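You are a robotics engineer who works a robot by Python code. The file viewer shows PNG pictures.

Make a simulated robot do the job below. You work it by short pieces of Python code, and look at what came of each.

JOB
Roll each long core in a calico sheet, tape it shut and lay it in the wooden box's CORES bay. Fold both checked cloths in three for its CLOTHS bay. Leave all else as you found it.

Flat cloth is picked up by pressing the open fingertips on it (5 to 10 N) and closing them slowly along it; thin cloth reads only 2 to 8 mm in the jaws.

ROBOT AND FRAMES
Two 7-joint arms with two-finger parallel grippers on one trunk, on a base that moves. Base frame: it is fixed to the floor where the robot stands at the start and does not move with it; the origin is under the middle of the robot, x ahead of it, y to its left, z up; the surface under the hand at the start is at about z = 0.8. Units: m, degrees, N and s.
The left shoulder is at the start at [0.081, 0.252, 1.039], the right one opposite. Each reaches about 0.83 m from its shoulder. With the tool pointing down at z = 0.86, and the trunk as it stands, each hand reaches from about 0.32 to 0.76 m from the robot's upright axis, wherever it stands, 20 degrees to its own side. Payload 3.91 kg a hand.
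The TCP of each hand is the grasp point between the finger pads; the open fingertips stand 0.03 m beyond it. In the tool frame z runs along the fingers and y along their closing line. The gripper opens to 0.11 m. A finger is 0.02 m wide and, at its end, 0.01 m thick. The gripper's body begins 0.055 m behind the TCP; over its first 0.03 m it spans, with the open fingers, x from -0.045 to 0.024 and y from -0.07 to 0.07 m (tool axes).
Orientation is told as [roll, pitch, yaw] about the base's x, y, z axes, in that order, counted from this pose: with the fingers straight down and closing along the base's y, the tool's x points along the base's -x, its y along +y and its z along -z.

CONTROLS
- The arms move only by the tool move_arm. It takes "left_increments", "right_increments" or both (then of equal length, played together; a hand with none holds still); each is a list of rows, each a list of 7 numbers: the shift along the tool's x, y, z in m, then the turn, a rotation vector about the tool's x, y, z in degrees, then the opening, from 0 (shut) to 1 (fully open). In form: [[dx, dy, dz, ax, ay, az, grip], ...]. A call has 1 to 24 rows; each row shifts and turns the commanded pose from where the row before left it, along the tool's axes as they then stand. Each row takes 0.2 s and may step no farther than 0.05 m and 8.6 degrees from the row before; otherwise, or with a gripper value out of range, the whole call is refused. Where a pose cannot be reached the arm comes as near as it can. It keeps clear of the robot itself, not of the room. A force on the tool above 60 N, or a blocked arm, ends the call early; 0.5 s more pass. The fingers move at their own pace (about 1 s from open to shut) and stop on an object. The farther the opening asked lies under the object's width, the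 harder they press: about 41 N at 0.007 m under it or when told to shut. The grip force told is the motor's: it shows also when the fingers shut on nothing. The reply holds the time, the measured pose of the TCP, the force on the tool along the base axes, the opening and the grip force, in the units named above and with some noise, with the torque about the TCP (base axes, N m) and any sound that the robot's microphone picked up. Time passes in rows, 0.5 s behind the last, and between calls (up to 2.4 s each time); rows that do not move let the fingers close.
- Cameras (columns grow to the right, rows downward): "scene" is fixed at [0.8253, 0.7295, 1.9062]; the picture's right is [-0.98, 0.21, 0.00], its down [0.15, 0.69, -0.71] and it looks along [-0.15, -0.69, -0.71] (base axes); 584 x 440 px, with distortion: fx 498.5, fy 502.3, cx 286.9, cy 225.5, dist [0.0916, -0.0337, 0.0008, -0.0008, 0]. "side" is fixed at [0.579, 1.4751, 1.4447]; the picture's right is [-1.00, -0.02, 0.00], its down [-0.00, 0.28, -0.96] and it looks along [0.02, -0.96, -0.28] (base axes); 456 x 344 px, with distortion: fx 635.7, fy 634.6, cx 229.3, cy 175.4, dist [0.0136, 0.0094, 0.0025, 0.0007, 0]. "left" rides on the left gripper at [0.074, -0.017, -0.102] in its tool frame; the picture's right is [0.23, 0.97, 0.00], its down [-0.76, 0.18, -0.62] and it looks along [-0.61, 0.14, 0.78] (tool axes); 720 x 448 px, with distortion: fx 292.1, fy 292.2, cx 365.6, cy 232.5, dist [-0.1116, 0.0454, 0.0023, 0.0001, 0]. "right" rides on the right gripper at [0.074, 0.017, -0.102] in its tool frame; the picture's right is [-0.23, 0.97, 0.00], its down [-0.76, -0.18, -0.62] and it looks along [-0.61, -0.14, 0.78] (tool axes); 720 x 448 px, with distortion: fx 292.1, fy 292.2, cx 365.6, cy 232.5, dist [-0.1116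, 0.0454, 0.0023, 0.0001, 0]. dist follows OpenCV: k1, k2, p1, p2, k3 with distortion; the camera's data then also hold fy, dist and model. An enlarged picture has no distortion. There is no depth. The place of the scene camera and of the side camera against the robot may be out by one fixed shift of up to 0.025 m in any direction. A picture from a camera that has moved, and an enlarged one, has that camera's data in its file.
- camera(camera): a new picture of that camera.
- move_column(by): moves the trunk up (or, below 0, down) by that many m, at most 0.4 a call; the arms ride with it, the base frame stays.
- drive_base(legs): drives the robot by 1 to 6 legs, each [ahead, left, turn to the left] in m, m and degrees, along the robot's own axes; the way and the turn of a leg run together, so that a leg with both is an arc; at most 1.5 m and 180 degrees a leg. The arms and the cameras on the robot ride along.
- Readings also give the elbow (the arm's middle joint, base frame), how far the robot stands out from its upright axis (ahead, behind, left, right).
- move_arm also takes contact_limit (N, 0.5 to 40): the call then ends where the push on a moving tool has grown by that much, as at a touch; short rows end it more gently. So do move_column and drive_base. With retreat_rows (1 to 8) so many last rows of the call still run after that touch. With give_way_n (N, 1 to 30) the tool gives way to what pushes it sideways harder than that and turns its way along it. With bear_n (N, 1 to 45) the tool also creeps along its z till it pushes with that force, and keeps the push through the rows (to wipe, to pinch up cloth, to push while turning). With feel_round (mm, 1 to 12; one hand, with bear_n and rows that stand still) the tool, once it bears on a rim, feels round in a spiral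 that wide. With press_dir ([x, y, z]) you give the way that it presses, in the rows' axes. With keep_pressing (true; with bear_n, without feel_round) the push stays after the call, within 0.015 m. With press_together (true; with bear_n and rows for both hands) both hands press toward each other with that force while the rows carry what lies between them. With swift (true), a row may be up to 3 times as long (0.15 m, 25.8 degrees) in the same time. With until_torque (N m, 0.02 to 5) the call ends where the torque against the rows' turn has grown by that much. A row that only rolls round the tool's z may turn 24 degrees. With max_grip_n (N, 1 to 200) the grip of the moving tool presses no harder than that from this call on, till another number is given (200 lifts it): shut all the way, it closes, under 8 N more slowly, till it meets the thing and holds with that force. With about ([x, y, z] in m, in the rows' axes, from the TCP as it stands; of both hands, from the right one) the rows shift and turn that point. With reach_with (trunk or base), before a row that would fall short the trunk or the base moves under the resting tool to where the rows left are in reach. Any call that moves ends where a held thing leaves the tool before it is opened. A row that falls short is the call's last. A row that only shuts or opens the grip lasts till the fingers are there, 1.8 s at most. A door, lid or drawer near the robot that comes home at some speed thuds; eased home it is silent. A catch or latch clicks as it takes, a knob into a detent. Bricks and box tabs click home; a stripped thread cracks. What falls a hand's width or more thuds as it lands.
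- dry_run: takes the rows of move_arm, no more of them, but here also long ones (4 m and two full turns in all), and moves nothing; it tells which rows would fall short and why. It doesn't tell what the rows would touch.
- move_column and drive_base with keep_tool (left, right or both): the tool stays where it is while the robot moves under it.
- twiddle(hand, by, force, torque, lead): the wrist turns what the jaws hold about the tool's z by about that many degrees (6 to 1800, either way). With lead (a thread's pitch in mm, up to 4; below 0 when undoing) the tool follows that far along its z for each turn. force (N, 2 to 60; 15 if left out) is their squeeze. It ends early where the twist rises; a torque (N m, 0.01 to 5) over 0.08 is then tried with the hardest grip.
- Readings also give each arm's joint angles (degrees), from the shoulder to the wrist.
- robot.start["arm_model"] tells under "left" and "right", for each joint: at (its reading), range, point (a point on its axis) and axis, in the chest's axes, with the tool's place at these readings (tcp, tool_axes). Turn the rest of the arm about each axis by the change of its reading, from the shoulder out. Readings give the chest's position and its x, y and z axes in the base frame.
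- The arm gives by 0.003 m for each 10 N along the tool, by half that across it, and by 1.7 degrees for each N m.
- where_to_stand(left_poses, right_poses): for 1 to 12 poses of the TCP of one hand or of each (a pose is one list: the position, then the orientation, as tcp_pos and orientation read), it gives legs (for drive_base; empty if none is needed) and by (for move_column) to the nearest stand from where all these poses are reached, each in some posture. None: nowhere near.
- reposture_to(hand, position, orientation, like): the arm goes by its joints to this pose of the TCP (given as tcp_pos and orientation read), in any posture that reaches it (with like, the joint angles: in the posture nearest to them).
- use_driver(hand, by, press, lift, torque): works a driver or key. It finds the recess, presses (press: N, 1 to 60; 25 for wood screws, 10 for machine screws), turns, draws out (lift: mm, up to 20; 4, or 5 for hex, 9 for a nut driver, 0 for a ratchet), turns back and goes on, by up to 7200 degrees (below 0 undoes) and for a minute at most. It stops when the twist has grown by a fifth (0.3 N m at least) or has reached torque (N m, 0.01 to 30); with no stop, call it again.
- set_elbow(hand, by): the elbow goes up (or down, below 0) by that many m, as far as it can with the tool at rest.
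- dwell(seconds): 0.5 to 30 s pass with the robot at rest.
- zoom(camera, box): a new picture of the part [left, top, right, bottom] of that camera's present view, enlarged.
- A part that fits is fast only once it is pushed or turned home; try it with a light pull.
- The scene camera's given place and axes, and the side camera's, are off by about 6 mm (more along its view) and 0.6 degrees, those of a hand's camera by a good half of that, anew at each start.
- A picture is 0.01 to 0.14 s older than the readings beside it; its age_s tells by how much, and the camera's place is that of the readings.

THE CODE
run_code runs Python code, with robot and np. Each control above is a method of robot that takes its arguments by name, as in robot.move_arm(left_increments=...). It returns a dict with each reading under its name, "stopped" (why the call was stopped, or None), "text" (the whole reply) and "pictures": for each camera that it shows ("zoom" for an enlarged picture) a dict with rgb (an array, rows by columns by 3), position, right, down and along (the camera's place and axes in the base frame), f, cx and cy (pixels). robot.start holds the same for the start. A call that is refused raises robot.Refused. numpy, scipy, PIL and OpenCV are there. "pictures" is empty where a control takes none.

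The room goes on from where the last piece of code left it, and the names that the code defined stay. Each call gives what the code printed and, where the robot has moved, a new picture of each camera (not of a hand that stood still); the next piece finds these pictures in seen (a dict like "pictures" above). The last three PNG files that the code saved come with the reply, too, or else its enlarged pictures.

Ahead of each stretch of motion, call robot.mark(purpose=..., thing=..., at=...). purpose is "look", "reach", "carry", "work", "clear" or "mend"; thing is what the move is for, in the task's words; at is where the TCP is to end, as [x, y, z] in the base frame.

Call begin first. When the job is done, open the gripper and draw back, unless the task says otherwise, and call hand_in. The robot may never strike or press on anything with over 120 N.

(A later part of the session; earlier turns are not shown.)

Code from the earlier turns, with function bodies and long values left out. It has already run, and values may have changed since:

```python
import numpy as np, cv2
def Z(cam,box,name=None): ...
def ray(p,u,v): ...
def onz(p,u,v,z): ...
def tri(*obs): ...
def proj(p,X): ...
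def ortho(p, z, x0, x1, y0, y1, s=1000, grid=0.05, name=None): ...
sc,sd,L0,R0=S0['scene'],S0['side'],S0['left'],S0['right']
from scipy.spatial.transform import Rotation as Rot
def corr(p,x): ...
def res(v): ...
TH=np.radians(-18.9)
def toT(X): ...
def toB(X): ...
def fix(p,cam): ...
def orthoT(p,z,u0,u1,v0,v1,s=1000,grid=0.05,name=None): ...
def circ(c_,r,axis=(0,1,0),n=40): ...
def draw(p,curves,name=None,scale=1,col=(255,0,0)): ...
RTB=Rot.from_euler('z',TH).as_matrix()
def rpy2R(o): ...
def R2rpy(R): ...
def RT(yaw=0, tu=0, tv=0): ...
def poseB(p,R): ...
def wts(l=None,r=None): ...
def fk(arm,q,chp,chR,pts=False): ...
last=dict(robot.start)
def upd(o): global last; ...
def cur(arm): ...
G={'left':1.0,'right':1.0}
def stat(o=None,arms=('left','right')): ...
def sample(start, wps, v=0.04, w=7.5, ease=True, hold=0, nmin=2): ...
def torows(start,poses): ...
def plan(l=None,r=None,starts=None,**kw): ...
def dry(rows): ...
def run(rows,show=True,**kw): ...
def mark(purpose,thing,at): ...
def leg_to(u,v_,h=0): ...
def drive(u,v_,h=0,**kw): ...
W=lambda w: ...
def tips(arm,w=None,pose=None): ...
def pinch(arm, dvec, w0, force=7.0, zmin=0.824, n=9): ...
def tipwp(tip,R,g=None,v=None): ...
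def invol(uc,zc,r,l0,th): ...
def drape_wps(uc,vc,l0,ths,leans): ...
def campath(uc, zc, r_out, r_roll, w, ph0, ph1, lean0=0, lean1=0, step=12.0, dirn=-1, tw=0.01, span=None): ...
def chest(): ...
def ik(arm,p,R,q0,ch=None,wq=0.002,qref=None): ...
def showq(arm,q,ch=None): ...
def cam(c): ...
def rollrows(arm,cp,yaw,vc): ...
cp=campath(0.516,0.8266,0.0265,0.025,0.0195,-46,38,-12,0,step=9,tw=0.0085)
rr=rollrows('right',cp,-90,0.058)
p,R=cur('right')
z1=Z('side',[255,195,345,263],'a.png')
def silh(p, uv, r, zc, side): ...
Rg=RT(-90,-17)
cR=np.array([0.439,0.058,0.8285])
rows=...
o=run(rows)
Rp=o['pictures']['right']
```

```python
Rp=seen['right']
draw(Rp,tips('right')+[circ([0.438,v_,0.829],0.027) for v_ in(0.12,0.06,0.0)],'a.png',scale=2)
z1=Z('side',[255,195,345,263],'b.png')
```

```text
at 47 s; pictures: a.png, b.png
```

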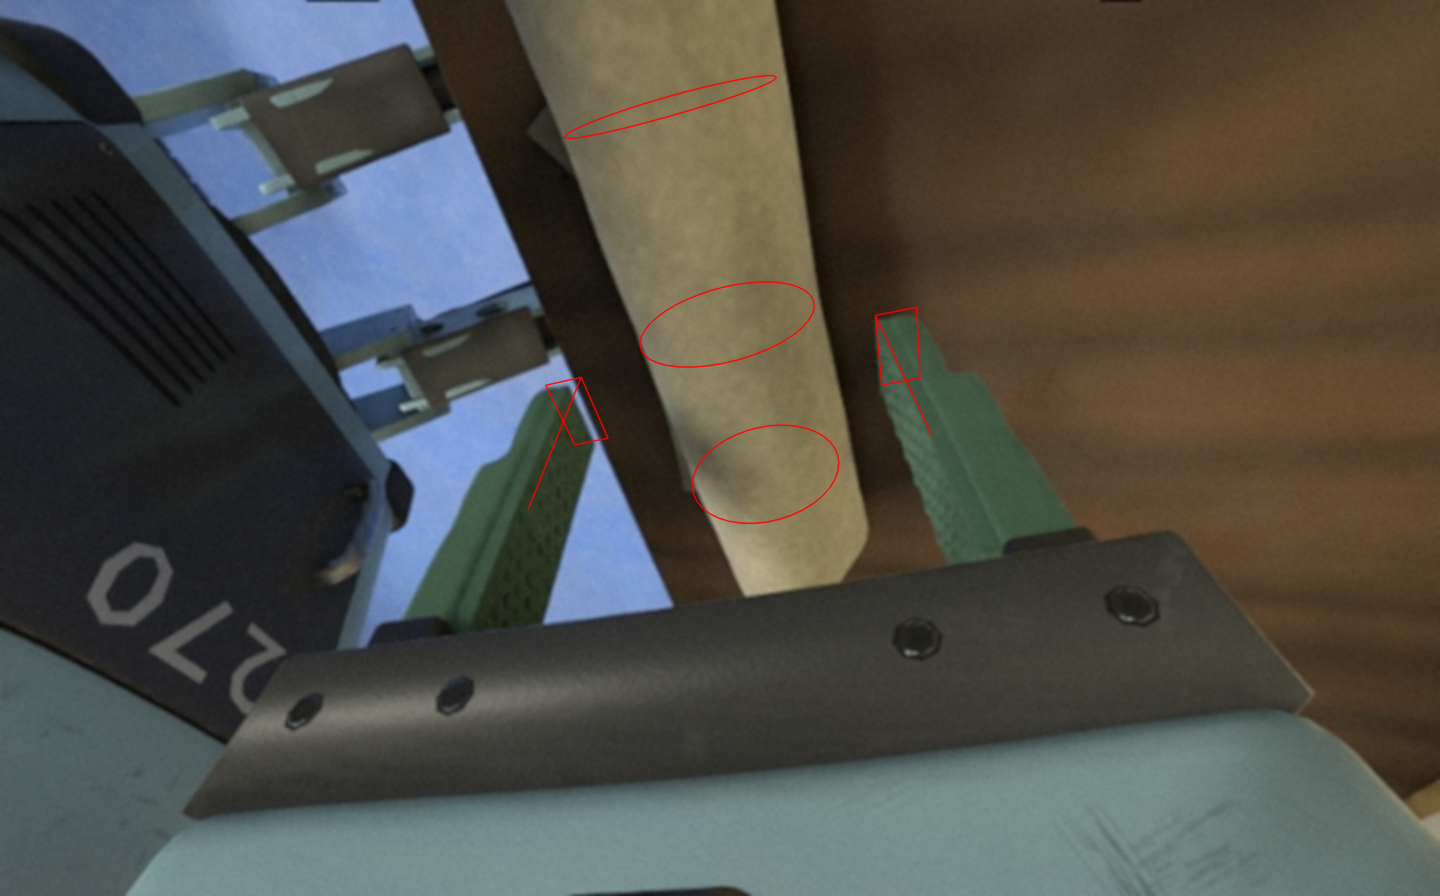

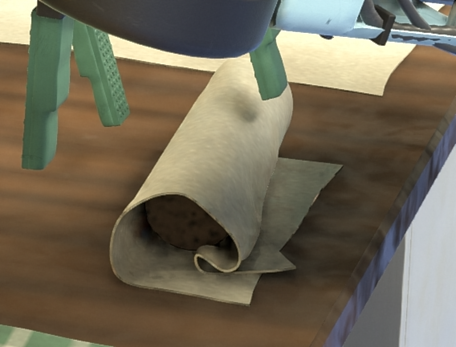

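```python
rows=plan(r=[tipwp(cR+0.007*Rg[:,2],Rg,W(0.074))],v=0.015)
rows['right']+=[[0,0,0,0,0,0,W(0.04)]]
o=run(rows,max_grip_n=20)
if not o['stopped'] and 0.045<last['right_gripper_width']<0.062:
    mark('work','rolled core',[0.622,0.058,0.85])
    R2=RT(-90,23)
    wp=[tipwp(np.array([0.455,0.058,0.8305])+0.007*RT(-90,-13)[:,2],RT(-90,-13),None,0.012),tipwp(np.array([0.60,0.058,0.8305])+0.007*RT(-90,16)[:,2],RT(-90,16)),tipwp(np.array([0.632,0.058,0.8285])+0.007*R2[:,2],R2,None,0.015)]
    rows=plan(r=wp,v=0.022)
    d=dry(rows);o=run(rows)
    z1=Z('side',[180,185,290,268],'b.png')
```

```text
right pT [0.4458 0.058  0.8504] rpyT [-17.1   0.2 -89.9] F [-0.4  0.1 -0.1] Tq [-0.01 -0.06  0.02] w 0.0507 gf 20.0 q [128.3, 10.4, -95.8, 105.6, -69.8, 82.7, 2.8]
t 49.6 base T [0.0838 0.0355] 0.2 trunk [-0.3, 0.214]
TEXT: ["right joints allow a turn about the tool's z of: [210.0, -180.0]"]
dry 11 rows: every row is in reach
right pT [0.6232 0.0585 0.8508] rpyT [ 22.9   0.1 -90.1] F [-1.8 -0.7 -0.5] Tq [0.07 0.05 0.  ] w 0.051 gf 21.2 q [135.9, 7.8, -106.2, 95.8, -102.8, 73.9, 1.6]
t 52.2 base T [0.0837 0.0354] 0.2 trunk [-0.3, 0.214]
TEXT: ["right joints allow a turn about the tool's z of: [200.0, -170.0]"]
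at 52 s; pictures: scene, right, side, b.png
```

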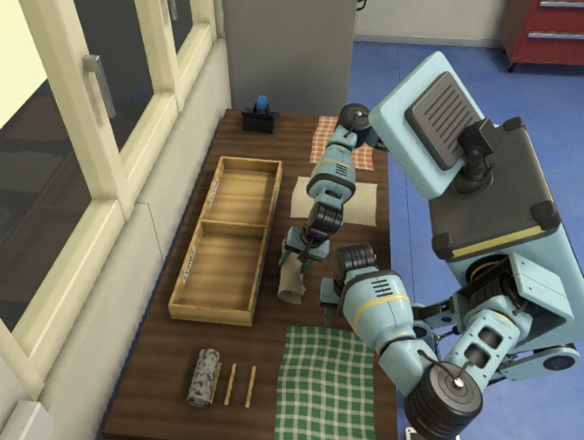

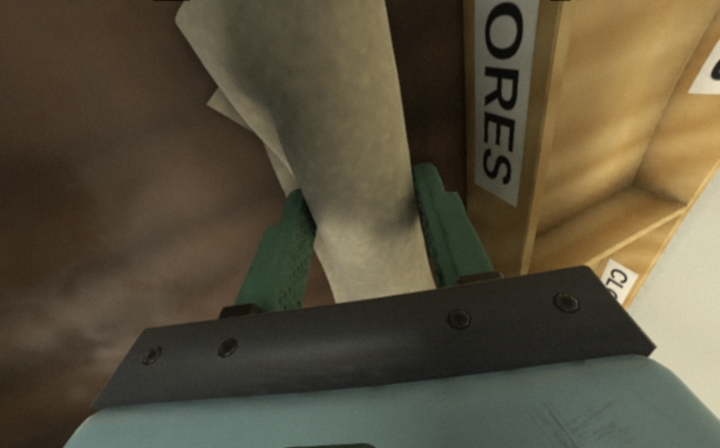

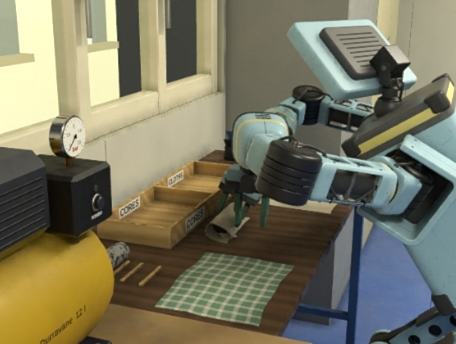

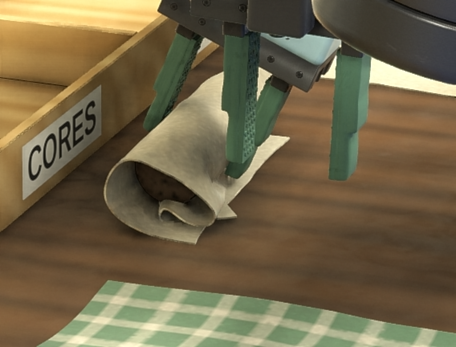

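```python
print('tail corners',toT(onz(fix(z1,'side'),289,138,0.802)),toT(onz(fix(z1,'side'),196,244,0.802)))
cp=campath(0.632,0.8285,0.0275,0.027,0.028,-46,38,0,0,step=9,tw=0.0085)
print(cp[[0,-1]])
mark('work','rolled core',[cp[0,0],0.058,cp[0,1]+0.03])
c2=np.array([0.632,0.058,0.8285]);t0=np.array([cp[0,0]-0.001,0.058,cp[0,1]])
rows=plan(r=[tipwp(c2+0.007*R2[:,2],R2,W(0.066),0.01),tipwp(c2-0.02*R2[:,2],RT(-90,20),W(0.068),0.015),tipwp([0.635,0.058,0.874],RT(-90,8),W(0.055),0.015),tipwp(t0+[-0.002,0,0.024],RT(-90,0),W(0.028),0.015),tipwp(t0+[0.002,0,0.011],RT(-90,0),W(0.028),0.008)])
rows['right']=[[0,0,0,0,0,0,W(0.058)]]+rows['right']
rows['right'][1][6]=max(rows['right'][1][6],W(0.064))
print(np.array(rows['right'])[:,6]*0.11)
d=dry(rows);o=run(rows)
z1=Z('side',[180,185,290,268],'b.png')
Rp=cam('right');draw(Rp,tips('right')+[circ([0.632,v_,0.829],0.027) for v_ in(0.12,0.06,0.0)],'a.png',scale=2)
```

```text
tail corners [ 0.5986 -0.031   0.802 ] [0.5939 0.1671 0.802 ]
[[  0.6743   0.8476   0.       0.       0.632  -46.    ]
 [  0.5072   0.8501   0.     181.       0.5467  38.2769]]
[0.058  0.064  0.0663 0.0674 0.0655 0.0599 0.0537 0.0441 0.0345 0.028  0.028  0.028 ]
dry 12 rows: every row is in reach
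right pT [0.676  0.0581 0.8884] rpyT [  0.1  -0.3 -89.7] F [-0.3 -0.  -0.2] Tq [ 0.01 -0.05 -0.01] w 0.0285 gf 0.0 q [132.2, 0.5, -97.6, 60.9, -79.0, 87.9, -30.5]
t 55.2 base T [0.0838 0.0355] 0.2 trunk [-0.3, 0.214]
TEXT: ["right joints allow a turn about the tool's z of: [210.0, -140.0]"]
at 55 s; pictures: scene, right, side, b.png, a.png
```

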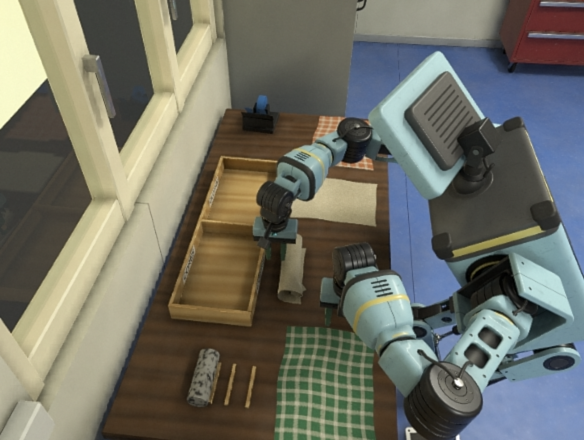

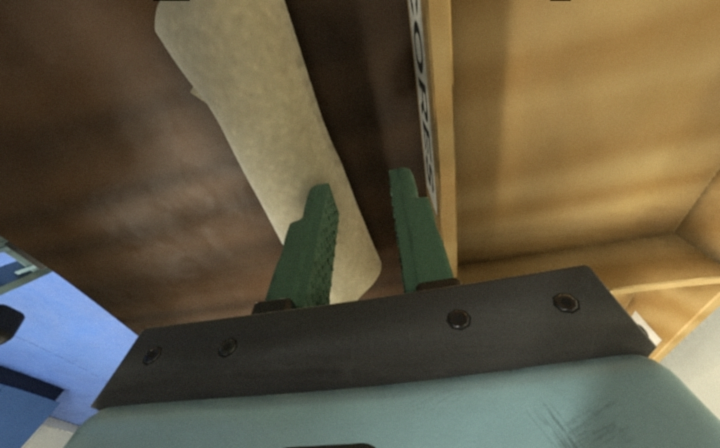

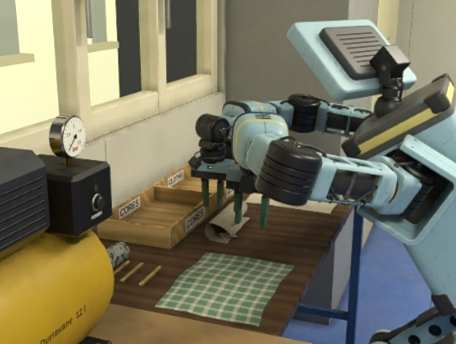

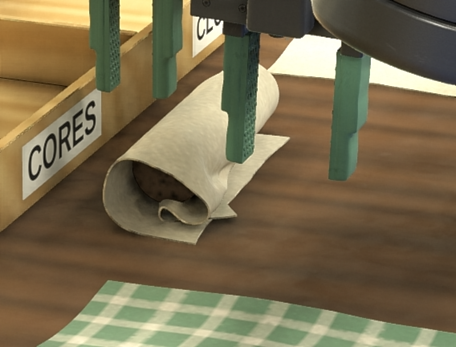

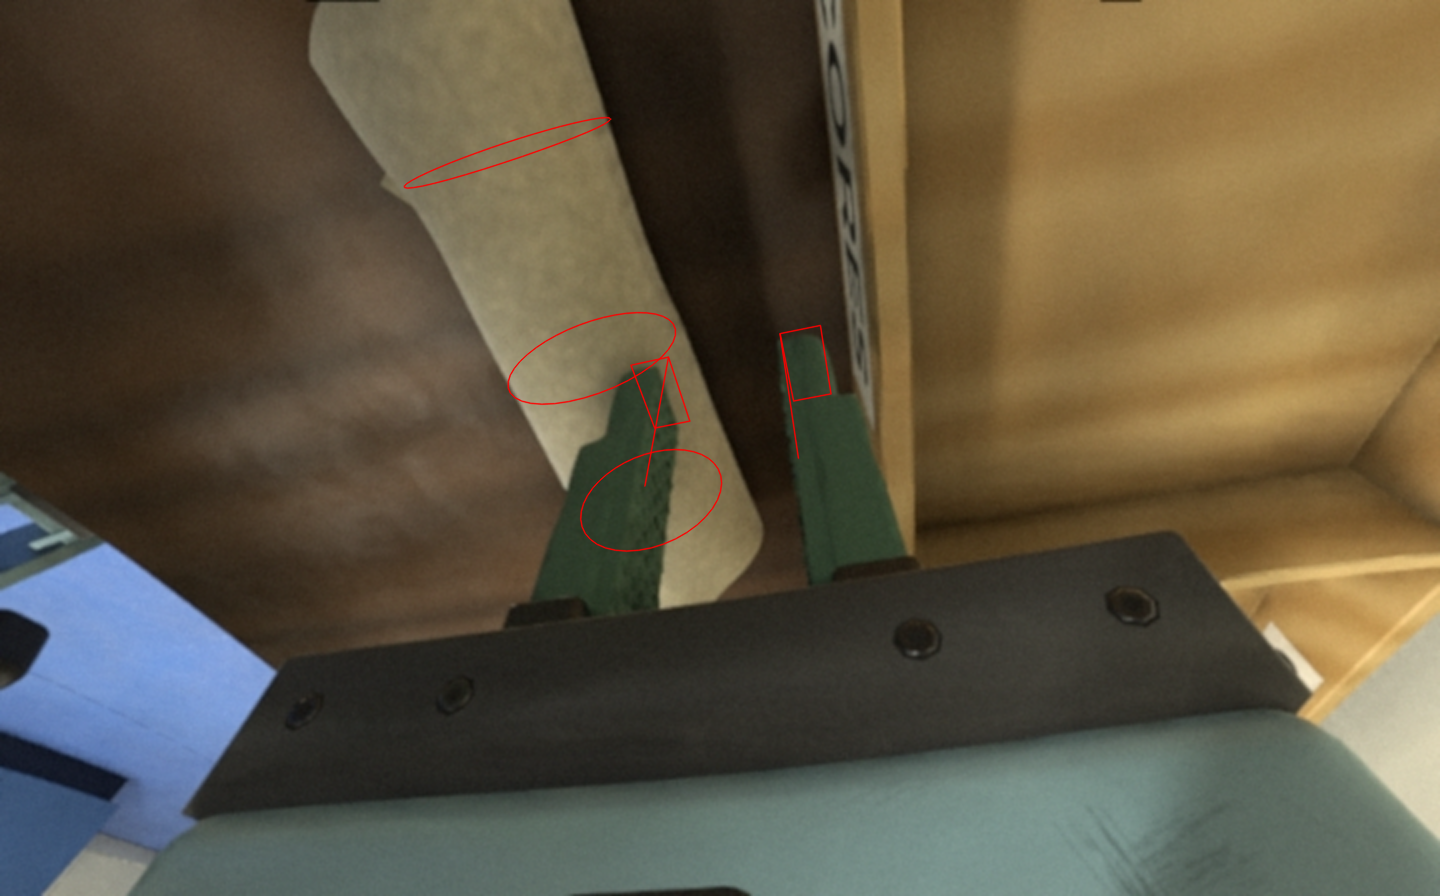

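```python
cp=campath(0.632,0.8285,0.0275,0.027,0.028,-49,46,0,0,step=9,tw=0.0085)
t0=np.array([cp[0,0]-0.001,0.058,cp[0,1]])
rows=plan(r=[tipwp(t0+[0.0015,0,0.005],RT(-90,0),None,0.004),tipwp(t0+[-0.0015,0,-0.006],RT(-90,0),None,0.003)],ease=False)
o=run(rows,contact_limit=4.0)
p,R=cur('right');print('tip',p+0.03*R[:,2],t0,cp[-1])
rr=rollrows('right',cp,-90,0.058);print(len(rr))
if o['stopped']:
    o=run({'right':[[0,0,0,0,0,0,G['right']]]+rr},bear_n=5.0,keep_pressing=True)
    p,R=cur('right');print('tip',p+0.03*R[:,2])
z1=Z('side',[205,190,305,265],'b.png');z2=Z('scene',[275,230,375,310],'c.png')
Rp=cam('right');draw(Rp,tips('right')+[circ([cp[-1,4],v_,0.829],0.027) for v_ in(0.12,0.06,0.0)],'a.png',scale=2)
```

```text
STOPPED: stopped in row 5 (right hand): the force on the tool changed by as much as was asked; the commanded pose now lies on the row's line, as far along as the tool got
right pT [0.6743 0.0579 0.8784] rpyT [  0.    0.2 -90. ] F [ 0.2 -0.3  1.2] Tq [ 0.02 -0.03  0.  ] w 0.0285 gf 0.1 q [131.3, 1.0, -97.8, 62.0, -79.5, 86.7, -29.7]
t 56.7 base T [0.0837 0.0354] 0.2 trunk [-0.3, 0.214]
TEXT: ["right joints allow a turn about the tool's z of: [200.0, -140.0]", "stopped in row 5 (right hand): the force on the tool changed by as much as was asked; the commanded pose now lies on the row's line, as far along as the tool got"]
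tip [0.6743 0.058  0.8484] [0.6743 0.058  0.8465] [  0.4991   0.8475   0.     192.       0.5415  46.2769]
22
right pT [0.4982 0.0585 0.8678] rpyT [  0.1   0.2 -90. ] F [-0.2  0.  -0.4] Tq [ 0.   -0.03  0.01] w 0.0276 gf 0.1 q [133.7, 10.3, -96.8, 106.1, -81.9, 82.4, 4.8]
t 61.8 base T [0.0838 0.0355] 0.2 trunk [-0.3, 0.214]
TEXT: ["right joints allow a turn about the tool's z of: [170.0, -170.0]"]
tip [0.4983 0.0586 0.8378]
at 62 s; pictures: scene, right, side, b.png, c.png, a.png
```

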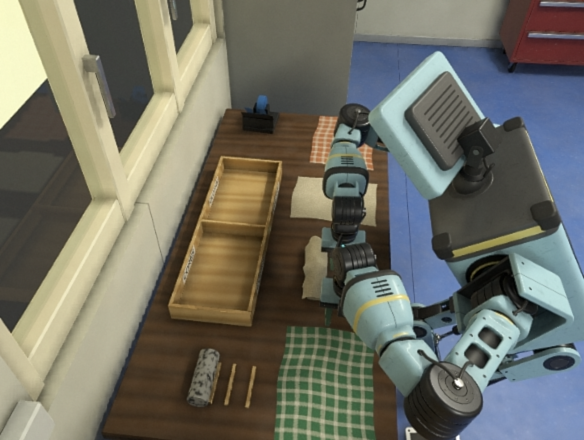

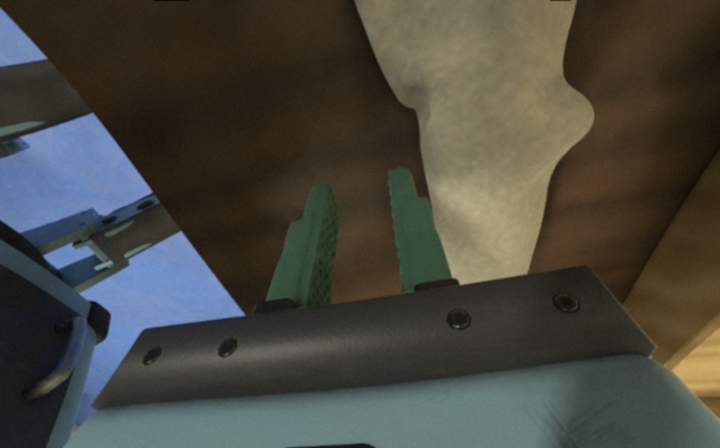

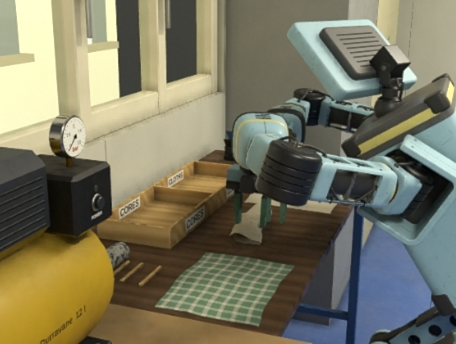

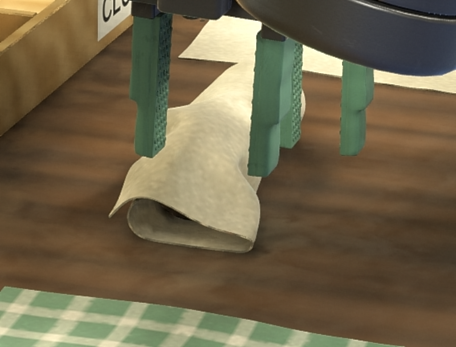

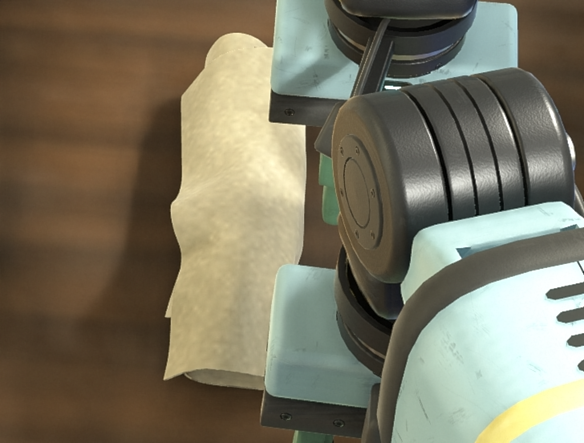

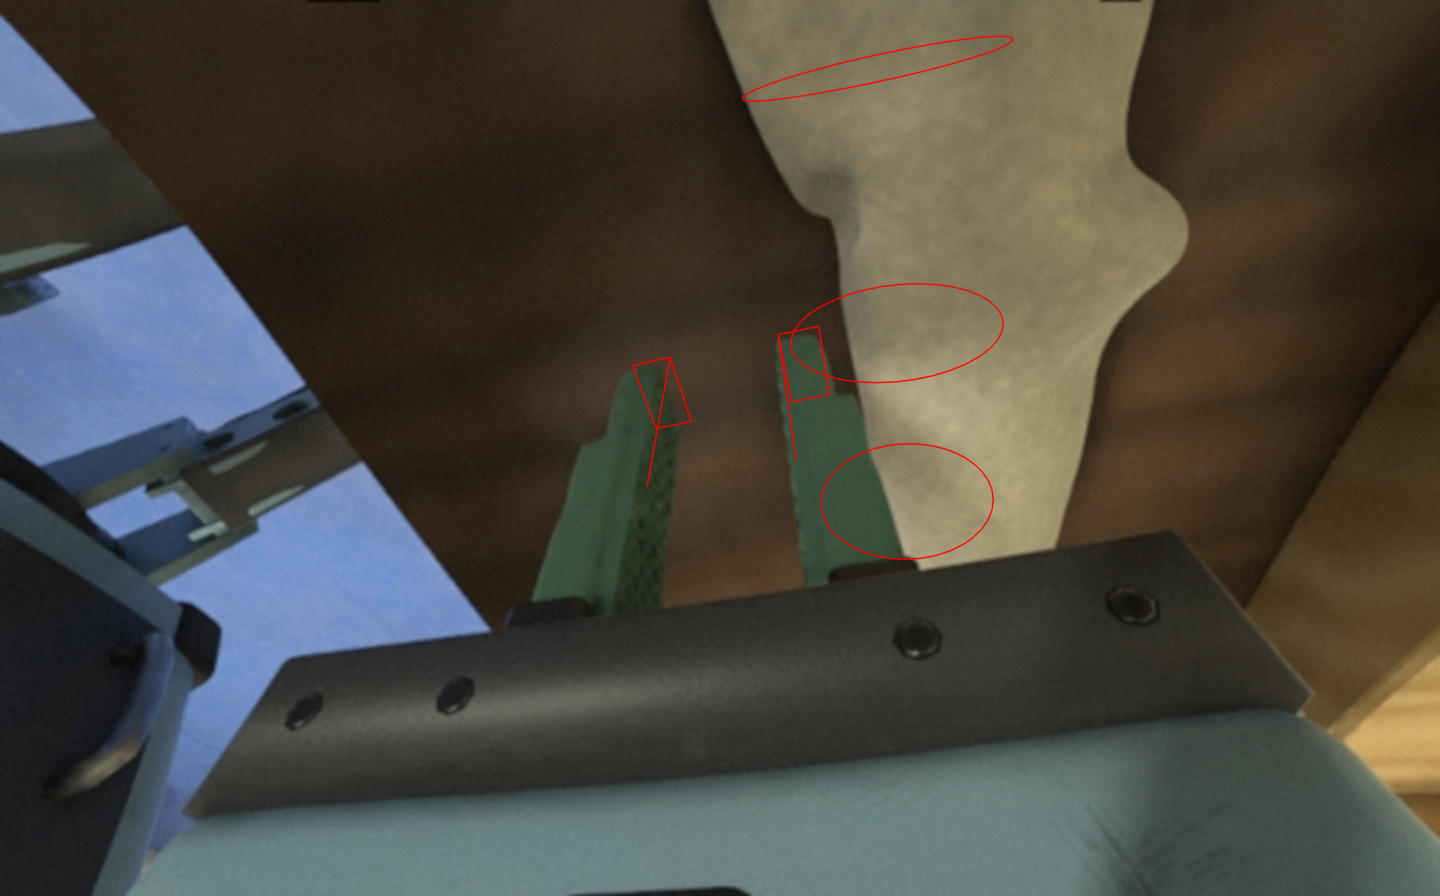

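```python
z2c=fix(z2,'scene')
x,e=tri((Rp,594,115),(z2c,171,210));print('bump',toT(x),e)
x,e=tri((fix(z1,'side'),109,218),(z2c,163,379));print('left corner',toT(x),e)
for uv in[(358,5),(385,80),(410,107),(420,150),(432,210)]: print('near',silh(Rp,uv,0.027,0.829,-1))
for uv in[(576,5),(563,70),(594,115),(550,180),(530,270)]: print('far',silh(Rp,uv,0.027,0.829,1),toT(onz(Rp,*uv,0.835)))
z1=Z('side',[220,205,290,258],'a.png');z3=Z('right',[340,0,660,290],'b.png')
orthoT(z2c,0.835,0.47,0.65,-0.08,0.2,s=3000,grid=0.02,name='c.png')
```

```text
bump [0.5989 0.0808 0.8525] [0.0002, 0.0002]
left corner [0.5945 0.1542 0.8142] [0.0003, 0.0003]
near (np.float64(0.5401), np.float64(0.136))
near (np.float64(0.5451), np.float64(0.106))
near (np.float64(0.5543), np.float64(0.092))
near (np.float64(0.5562), np.float64(0.069))
near (np.float64(0.5588), np.float64(0.03))
far (np.float64(0.5662), np.float64(0.119)) [0.594  0.1185 0.835 ]
far (np.float64(0.5655), np.float64(0.098)) [0.5933 0.0962 0.835 ]
far (np.float64(0.5823), np.float64(0.078)) [0.6112 0.0733 0.835 ]
far (np.float64(0.5674), np.float64(0.047)) [0.5952 0.0417 0.835 ]
far (np.float64(0.5648), np.float64(-0.019)) [ 0.5925 -0.0276  0.835 ]
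at 62 s; pictures: a.png, b.png, c.png
```

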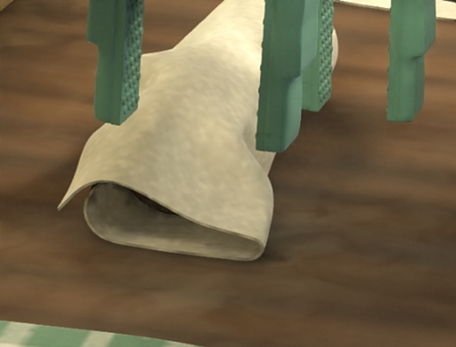

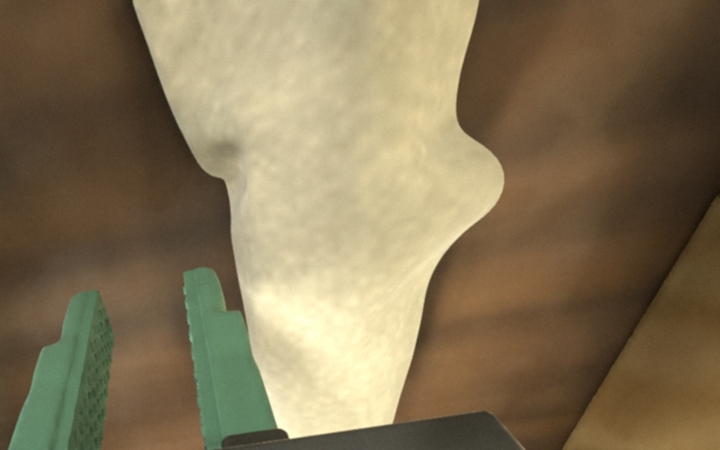

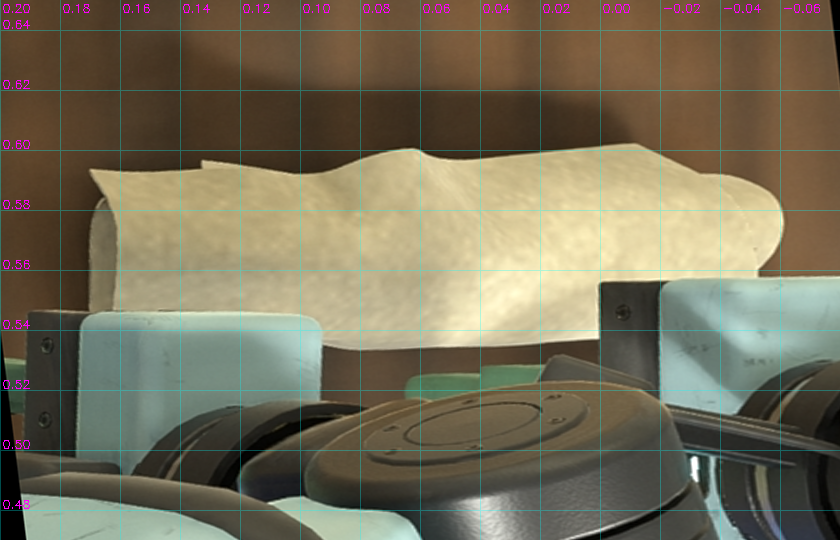

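```python
def rz(a): return Rot.from_euler('z',a,degrees=True).as_matrix()
def baseT():
    x,y,h=last['robot x, y, heading'];return toT([x,y,0]),h-np.degrees(TH)
def before(p,R,stand):
    b0,h0=baseT();b1=np.array([stand[0],stand[1],0]);M=rz(h0-stand[2]);return b0+M@(np.array(p)-b1),M@R
def chest_at(stand):
    chp,chR=chest();b0,h0=baseT();M=rz(stand[2]-h0);return np.array([stand[0],stand[1],0])+M@(chp-b0),M@chR
DY=-5.6;AL=38
def Rtape(al=AL,dy=DY): return rz(dy)@RT(180,0,-al)
T2top=np.array([0.818,-0.588,0.915]);T1top=np.array([0.870,-0.593,0.915])
stand=(0.115,-0.08,20);ch=chest_at(stand)
Rt=Rtape();print(Rt)
q=np.array(last['right_joint angles'])
for nm,w_ in{'pre':tipwp(T2top-0.06*Rt[:,2],Rt),'grasp':tipwp(T2top+0.015*Rt[:,2],Rt),'T1':tipwp(T1top+0.015*Rt[:,2],Rt),'apply45':tipwp([0.555,0.058,0.868],RT(-90,45)),'apply10':tipwp([0.575,0.058,0.85],RT(-90,10)),'bay':tipwp([0.78,0.088,0.83],RT(-90,10))}.items():
    q,e=ik('right',w_[0],w_[1],q,ch);print(nm,round(e,3),showq('right',q,ch))
pre=tipwp(T2top-0.065*Rt[:,2],Rt)
pb_,Rb_=before(pre[0],pre[1],stand);print(pb_,R2rpy(Rb_))
rows=plan(r=[([0.492,0.055,0.905],RT(-92,0),None,0.025),([0.53,-0.08,0.98],RT(-125,0,-8),W(0.03)),(pb_,Rb_,W(0.03))],v=0.045,w=8)
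d=dry(rows)
for uv in[(400,240),(420,266),(440,292)]:
    o_,d_=ray(fix(sd,'side'),*uv);o_=toT(o_);d_=toT(d_);print([ (o_+d_*(v_-o_[1])/d_[1]).round(3) for v_ in(0.18,-0.1)])
```

```text
[[ 0.9952 -0.0769 -0.0601]
 [-0.0976 -0.7842 -0.6127]
 [ 0.      0.6157 -0.788 ]]
pre 0.0 q [ 151.   60. -117.   63. -113.  108.   18.] elbow [ 0.536 -0.491  1.113] wrist [ 0.835 -0.417  1.136] tcp [ 0.823 -0.533  0.986] lean 38
grasp 0.0 q [ 146.   65. -119.   62. -114.  100.   18.] elbow [ 0.526 -0.511  1.088] wrist [ 0.83  -0.462  1.077] tcp [ 0.819 -0.579  0.927] lean 38
T1 0.002 q [ 137.   51. -117.   34. -110.   92.    6.] elbow [ 0.575 -0.442  1.078] wrist [ 0.882 -0.467  1.077] tcp [ 0.871 -0.584  0.927] lean 38
apply45 0.001 q [ 136.    4. -102.  120. -116.  106.   44.] elbow [ 0.584 -0.175  1.106] wrist [0.4   0.058 1.024] tcp [0.534 0.058 0.889] lean 45
apply10 0.001 q [127.  16. -89. 105. -96.  94.  19.] elbow [ 0.608 -0.242  1.058] wrist [0.537 0.058 1.067] tcp [0.57  0.058 0.88 ] lean 10
bay 0.002 q [125.   6. -91.  53. -98.  86. -23.] elbow [ 0.595 -0.183  1.045] wrist [0.742 0.088 1.047] tcp [0.775 0.088 0.86 ] lean 10
[ 0.5983 -0.6278  0.9899] [ 38.    0.  154.6]
dry 21 rows: every row is in reach
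[array([0.168, 0.18 , 0.881]), array([ 0.187, -0.1  ,  0.77 ])]
[array([0.119, 0.18 , 0.825]), array([ 0.128, -0.1  ,  0.702])]
[array([0.07 , 0.18 , 0.768]), array([ 0.069, -0.1  ,  0.635])]
at 62 s; pictures: scene, side
```

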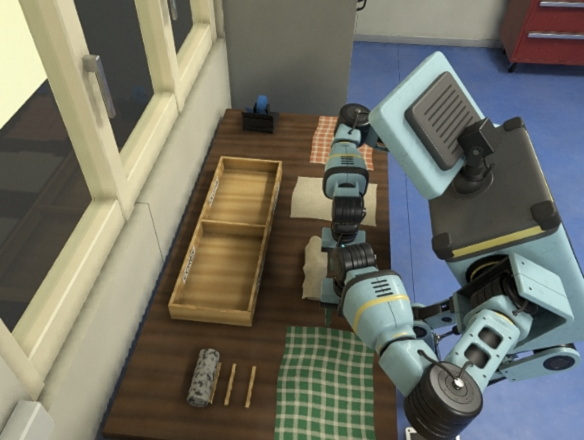

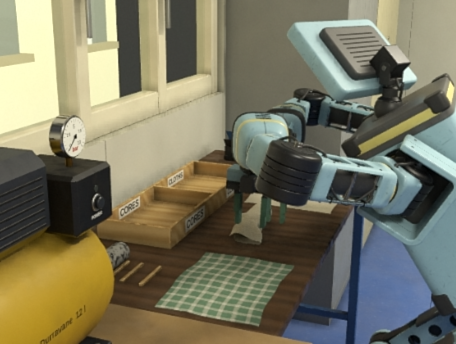

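```python
mark('reach','tape strip',tipwp(T2top+0.015*Rt[:,2],Rt)[0])
rows=plan(r=[([0.492,0.052,0.905],RT(-92,0),None,0.025),([0.52,-0.16,0.975],RT(-135,0,-10),W(0.03))],v=0.045,w=8)
o=run(rows)
o=drive(*stand)
if not o['stopped']:
    pre=tipwp(T2top-0.05*Rt[:,2],Rt)
    rows=plan(r=[(pre[0]-0.035*Rt[:,2]+[-0.02,0.02,0],rz(DY+5)@RT(180,0,-34),None),(pre[0],pre[1],W(0.03),0.025)],v=0.045,w=8)
    d=dry(rows)
    if 'every row' in d['text']:
        o=run(rows)
        zs6=Z('scene',[225,70,305,135],'a.png');zd6=Z('side',[205,105,285,165],'b.png')
```

```text
right pT [ 0.5197 -0.161   0.9762] rpyT [   7.    -6.8 -135.6] F [-0.1  0.4 -0.4] Tq [-0.06 -0.03  0.  ] w 0.0306 gf 0.0 q [149.5, 41.5, -97.5, 117.0, -71.2, 99.5, 29.4]
t 64.2 base T [0.0838 0.0355] 0.2 trunk [-0.3, 0.214]
TEXT: ["right joints allow a turn about the tool's z of: [150.0, -200.0]"]
left pT [0.4103 0.295  0.9397] rpyT [ -2.1   0.3 109.5] F [ 0.1 -0.1 -0.1] Tq [0.01 0.   0.01] w 0.0484 gf 0.1 q [152.7, 60.6, -105.0, 128.9, -74.4, 88.5, -23.8]
right pT [ 0.5901 -0.1185  0.9761] rpyT [   7.3   -7.  -116.1] F [-0.7  0.2 -0.6] Tq [-0.04 -0.1   0.01] w 0.0306 gf 0.1 q [149.5, 41.1, -97.6, 116.9, -71.2, 99.7, 29.6]
t 66.0 base T [ 0.1154 -0.0826] 19.6 trunk [-0.299, 0.215]
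dry 16 rows: every row is in reach
right pT [ 0.8238 -0.5398  0.9777] rpyT [ 38.    0.  174.3] F [-0.8  1.  -1.1] Tq [-0.21 -0.09  0.1 ] w 0.0306 gf 0.0 q [148.0, 60.6, -114.1, 61.8, -114.4, 107.4, 17.8]
t 69.5 base T [ 0.1155 -0.0829] 19.6 trunk [-0.299, 0.215]
TEXT: ["right joints allow a turn about the tool's z of: [160.0, -190.0]"]
at 69 s; pictures: scene, right, left, side, a.png, b.png
```

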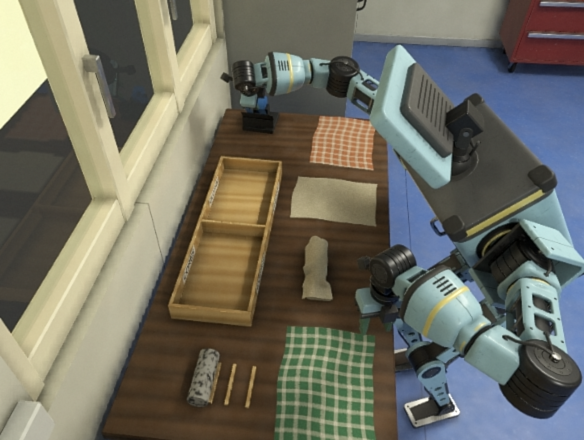

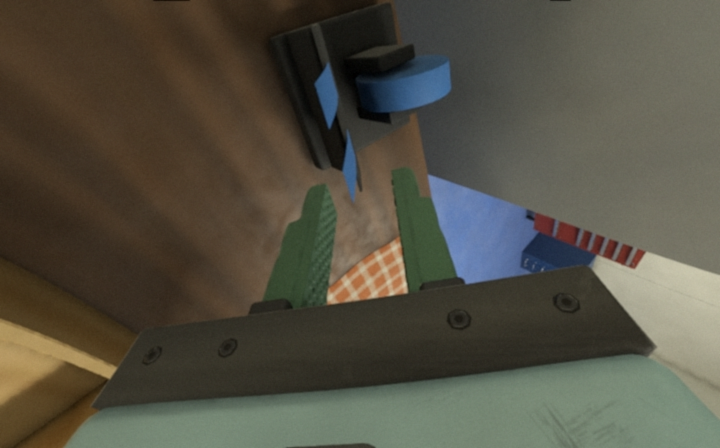

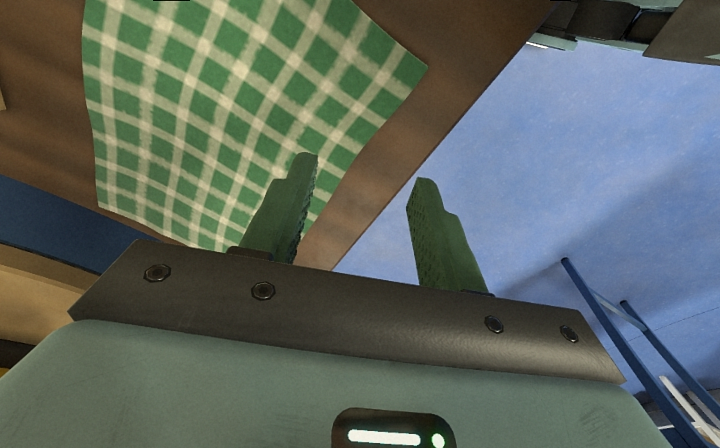

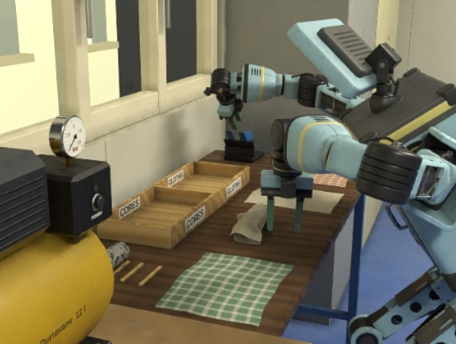

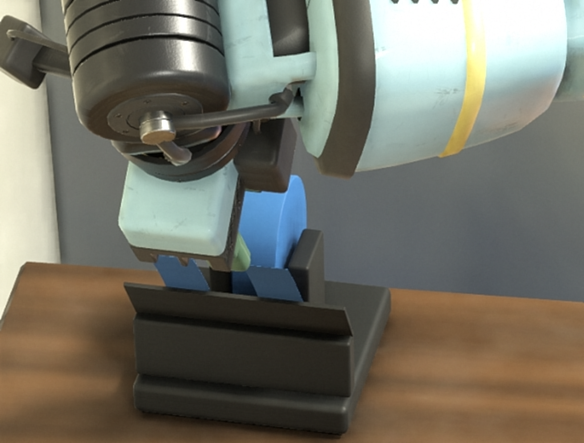

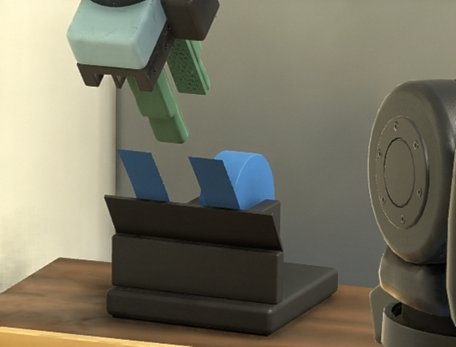

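```python
zr6=Z('right',[260,0,470,230],'a.png')
zd7=Z('side',[215,110,272,160],'b.png')
draw(fix(zd7,'side'),tips('right'),'b.png',scale=2)
zr7=Z('right',[300,110,420,220],'c.png')
```

```text
at 69 s; pictures: a.png, b.png, c.png
```

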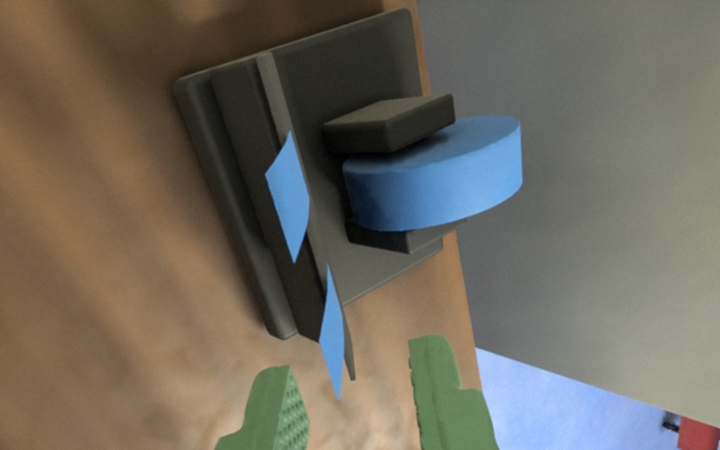

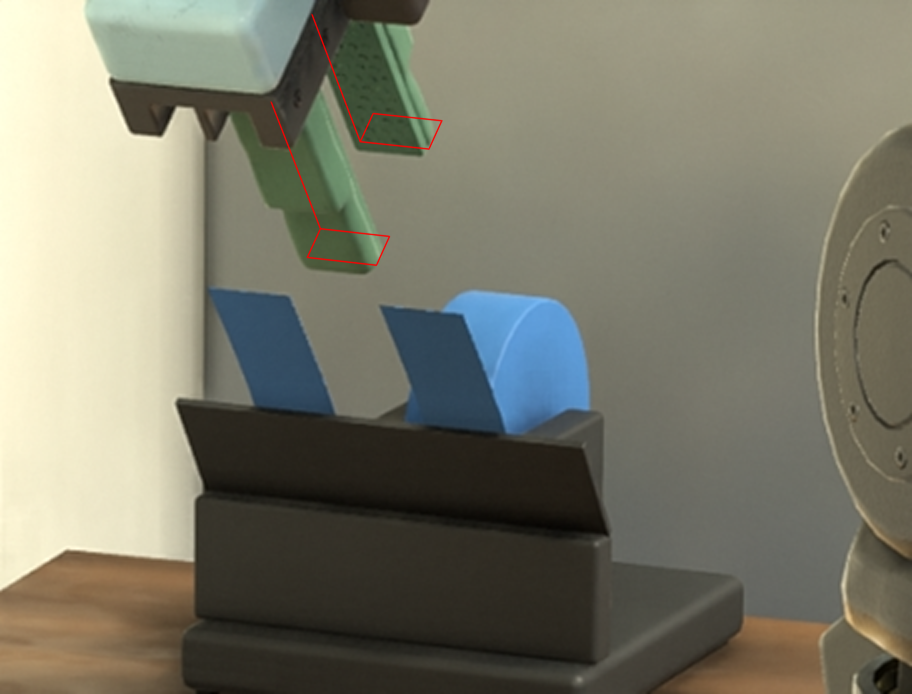

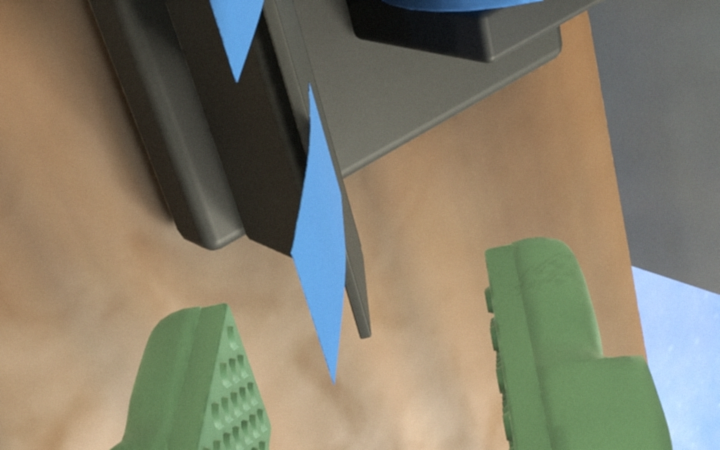

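```python
def handfix(p,arm,pose=None,d=None):
    # small correction of a hand camera's place so that its own fingertips project right
    q=dict(p);R=RTB@(pose or cur(arm))[1];q['position']=np.array(p['position'])+R@np.array(d if d is not None else HF[arm]);return q
pc,Rc=cur('right');w=last['right_gripper_width']
for s in(1,-1): print(proj(zr7,toB(pc+Rc@np.array([0.01,s*w/2,0.03]))),proj(zr7,toB(pc+Rc@np.array([-0.01,s*w/2,0.03]))))
HF={'right':[0.0017,0.0012,0],'left':[-0.002,0.0013,0]}
zq=handfix(zr7,'right')
for s in(1,-1): print(proj(zq,toB(pc+Rc@np.array([0.01,s*w/2,0.03]))),proj(zq,toB(pc+Rc@np.array([-0.01,s*w/2,0.03]))))
zd7c=fix(zd7,'side');off=np.array([5,-8])/2
zq6=handfix(zr6,'right')
TP={}
for n,(pp,a_,b_) in {'top_far':(zq,(292,254),(379.5,305)),'top_near':(zq,(334,383),(463,313)),'base_far':(zq,(310,84),(421,424)),'base_near':(zq,(344,195),(505,433)),
   '1top_far':(zq6,(265,174),(209,288)),'1top_near':(zq6,(294,263),(290,296)),'1base_far':(zq6,(290,131),(255,405)),'1base_near':(zq6,(310,202),(335,415)),'lip_near':(zq,(366,337),(584,444))}.items():
    x,e=tri((pp,*a_),(zd7c,*(np.array(b_)/2+off)));x=toT(x);TP[n]=x;print(n,x,e,'tool',Rc.T@(x-pc))
s_=(TP['top_far']+TP['top_near']-TP['base_far']-TP['base_near'])/2;print(s_,np.linalg.norm(s_),np.degrees(np.arccos(s_[2]/np.linalg.norm(s_))))
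s1=(TP['1top_far']+TP['1top_near']-TP['1base_far']-TP['1base_near'])/2;print(s1,np.linalg.norm(s1),np.degrees(np.arccos(s1[2]/np.linalg.norm(s1))))
e_=TP['1top_far']-TP['top_near'];print(np.degrees(np.arctan2(e_[1],e_[0])))
```

```text
[[490.5308 229.2705]] [[516.1799 365.3044]]
[[251.1257 280.1194]] [[294.3799 408.5279]]
[[483.2822 243.753 ]] [[509.2986 377.6051]]
[[246.0393 293.7608]] [[289.3543 420.1681]]
top_far [ 0.8213 -0.5653  0.9228] [0.0004, 0.0004] tool [ 0.0001 -0.0136  0.059 ]
top_near [ 0.7974 -0.5634  0.923 ] [0.0006, 0.0006] tool [-0.0239 -0.0131  0.0591]
base_far [ 0.8232 -0.6019  0.8812] [0.0021, 0.0021] tool [ 0.0056 -0.0107  0.1141]
base_near [ 0.7995 -0.6013  0.8805] [0.0027, 0.0027] tool [-0.018  -0.0096  0.1158]
1top_far [ 0.872  -0.5704  0.9219] [0.001, 0.001] tool [ 0.051  -0.0141  0.0598]
1top_near [ 0.8477 -0.5679  0.9224] [0.0006, 0.0006] tool [ 0.0266 -0.0138  0.0594]
1base_far [ 0.8714 -0.6048  0.8821] [0.0014, 0.0014] tool [ 0.0539 -0.0116  0.1122]
1base_near [ 0.8477 -0.6031  0.8817] [0.0015, 0.0015] tool [ 0.0302 -0.0113  0.113 ]
lip_near [ 0.7726 -0.592   0.8831] [0.0009, 0.0009] tool [-0.0457 -0.0133  0.1097]
[-0.002   0.0373  0.042 ] 0.05621635684303315 41.583139235231904
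[0.0003 0.0348 0.0403] 0.053212947304372954 40.84473646546424
-5.395409841383338
at 69 s; pictures: none, as the robot has not moved
```

```python
Rt=Rtape(41,-5.5)
T2top=(TP['top_far']+TP['top_near'])/2;T1top=(TP['1top_far']+TP['1top_near'])/2
g_=tipwp(T2top+0.016*Rt[:,2],Rt)
mark('reach','tape strip',g_[0])
rows=plan(r=[tipwp(T2top-0.008*Rt[:,2],Rt,W(0.028),0.015),tipwp(T2top+0.016*Rt[:,2],Rt,W(0.02),0.012)])
rows['right']+=[[0,0,0,0,0,0,0]]
o=run(rows)
zr7=Z('right',[280,90,440,240],'a.png');zd7=Z('side',[215,110,272,160],'b.png')
```

```text
right pT [ 0.8096 -0.5548  0.9339] rpyT [ 41.2   0.1 174.8] F [-0.6  1.1 -1.1] Tq [-0.24 -0.09  0.11] w 0.0016 gf 28.6 q [147.2, 64.7, -119.1, 68.9, -115.6, 104.1, 22.7]
t 71.7 base T [ 0.1155 -0.0829] 19.6 trunk [-0.299, 0.215]
TEXT: ["right joints allow a turn about the tool's z of: [150.0, -190.0]"]
at 72 s; pictures: scene, right, side, a.png, b.png
```

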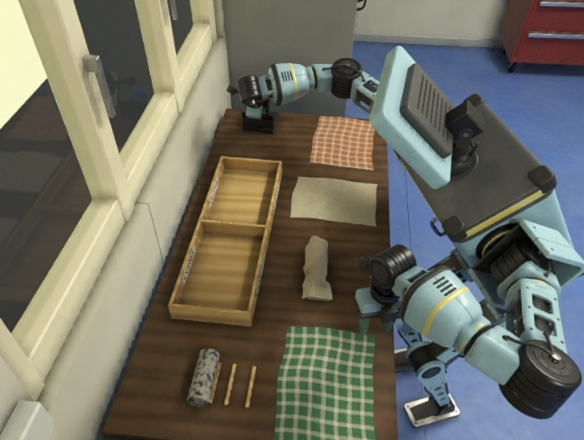

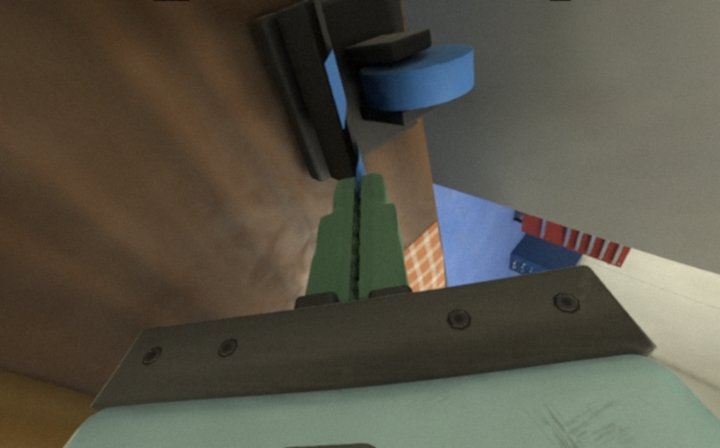

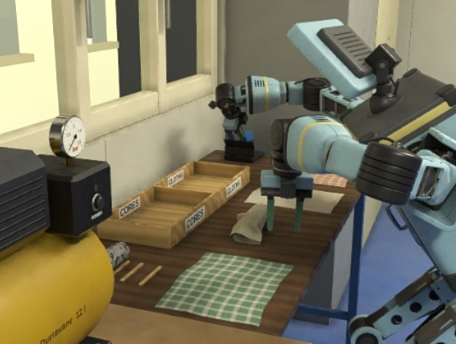

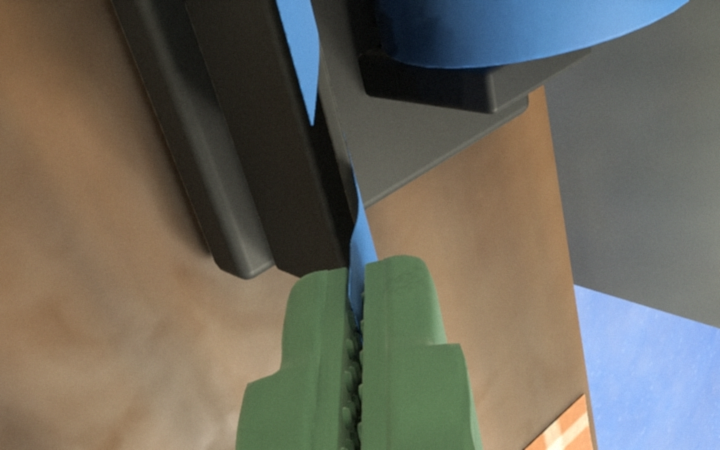

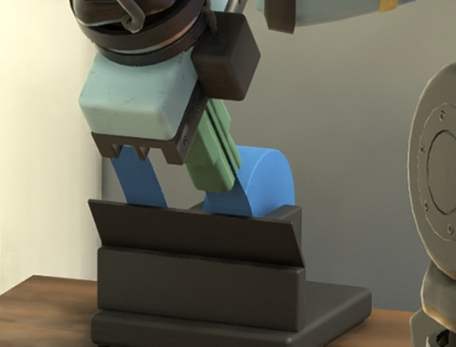

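```python
p,R=cur('right');tp=p+0.03*R[:,2];nv=rz(-5.5)@np.array([0,1.,0]);up=np.array([0,0,1.])
def peelwps(tp): return [tipwp(tp-0.014*nv+0.011*up,Rtape(32,-5.5)),tipwp(tp-0.028*nv+0.022*up,Rtape(22,-5.5)),tipwp(tp-0.033*nv+0.05*up,Rtape(15,-5.5))]
wp=peelwps(tp)
mark('work','tape strip',wp[-1][0])
rows=plan(r=wp,v=0.006,w=4)
d=dry(rows)
o=run(rows,contact_limit=10)
zr7=Z('right',[260,40,460,240],'a.png');zd7=Z('side',[205,100,285,165],'b.png');zs7=Z('scene',[225,70,305,135],'c.png')
```

```text
dry 14 rows: every row is in reach
right pT [ 0.8057 -0.5995  0.9901] rpyT [ 14.8  -0.1 174.5] F [-0.5  0.3 -1. ] Tq [-0.11 -0.06  0.04] w 0.0016 gf 20.3 q [152.4, 66.6, -109.2, 48.5, -101.7, 103.9, 2.2]
t 75.4 base T [ 0.1155 -0.0829] 19.6 trunk [-0.299, 0.215]
TEXT: ["right joints allow a turn about the tool's z of: [170.0, -170.0]"]
at 75 s; pictures: scene, right, side, a.png, b.png, c.png
```

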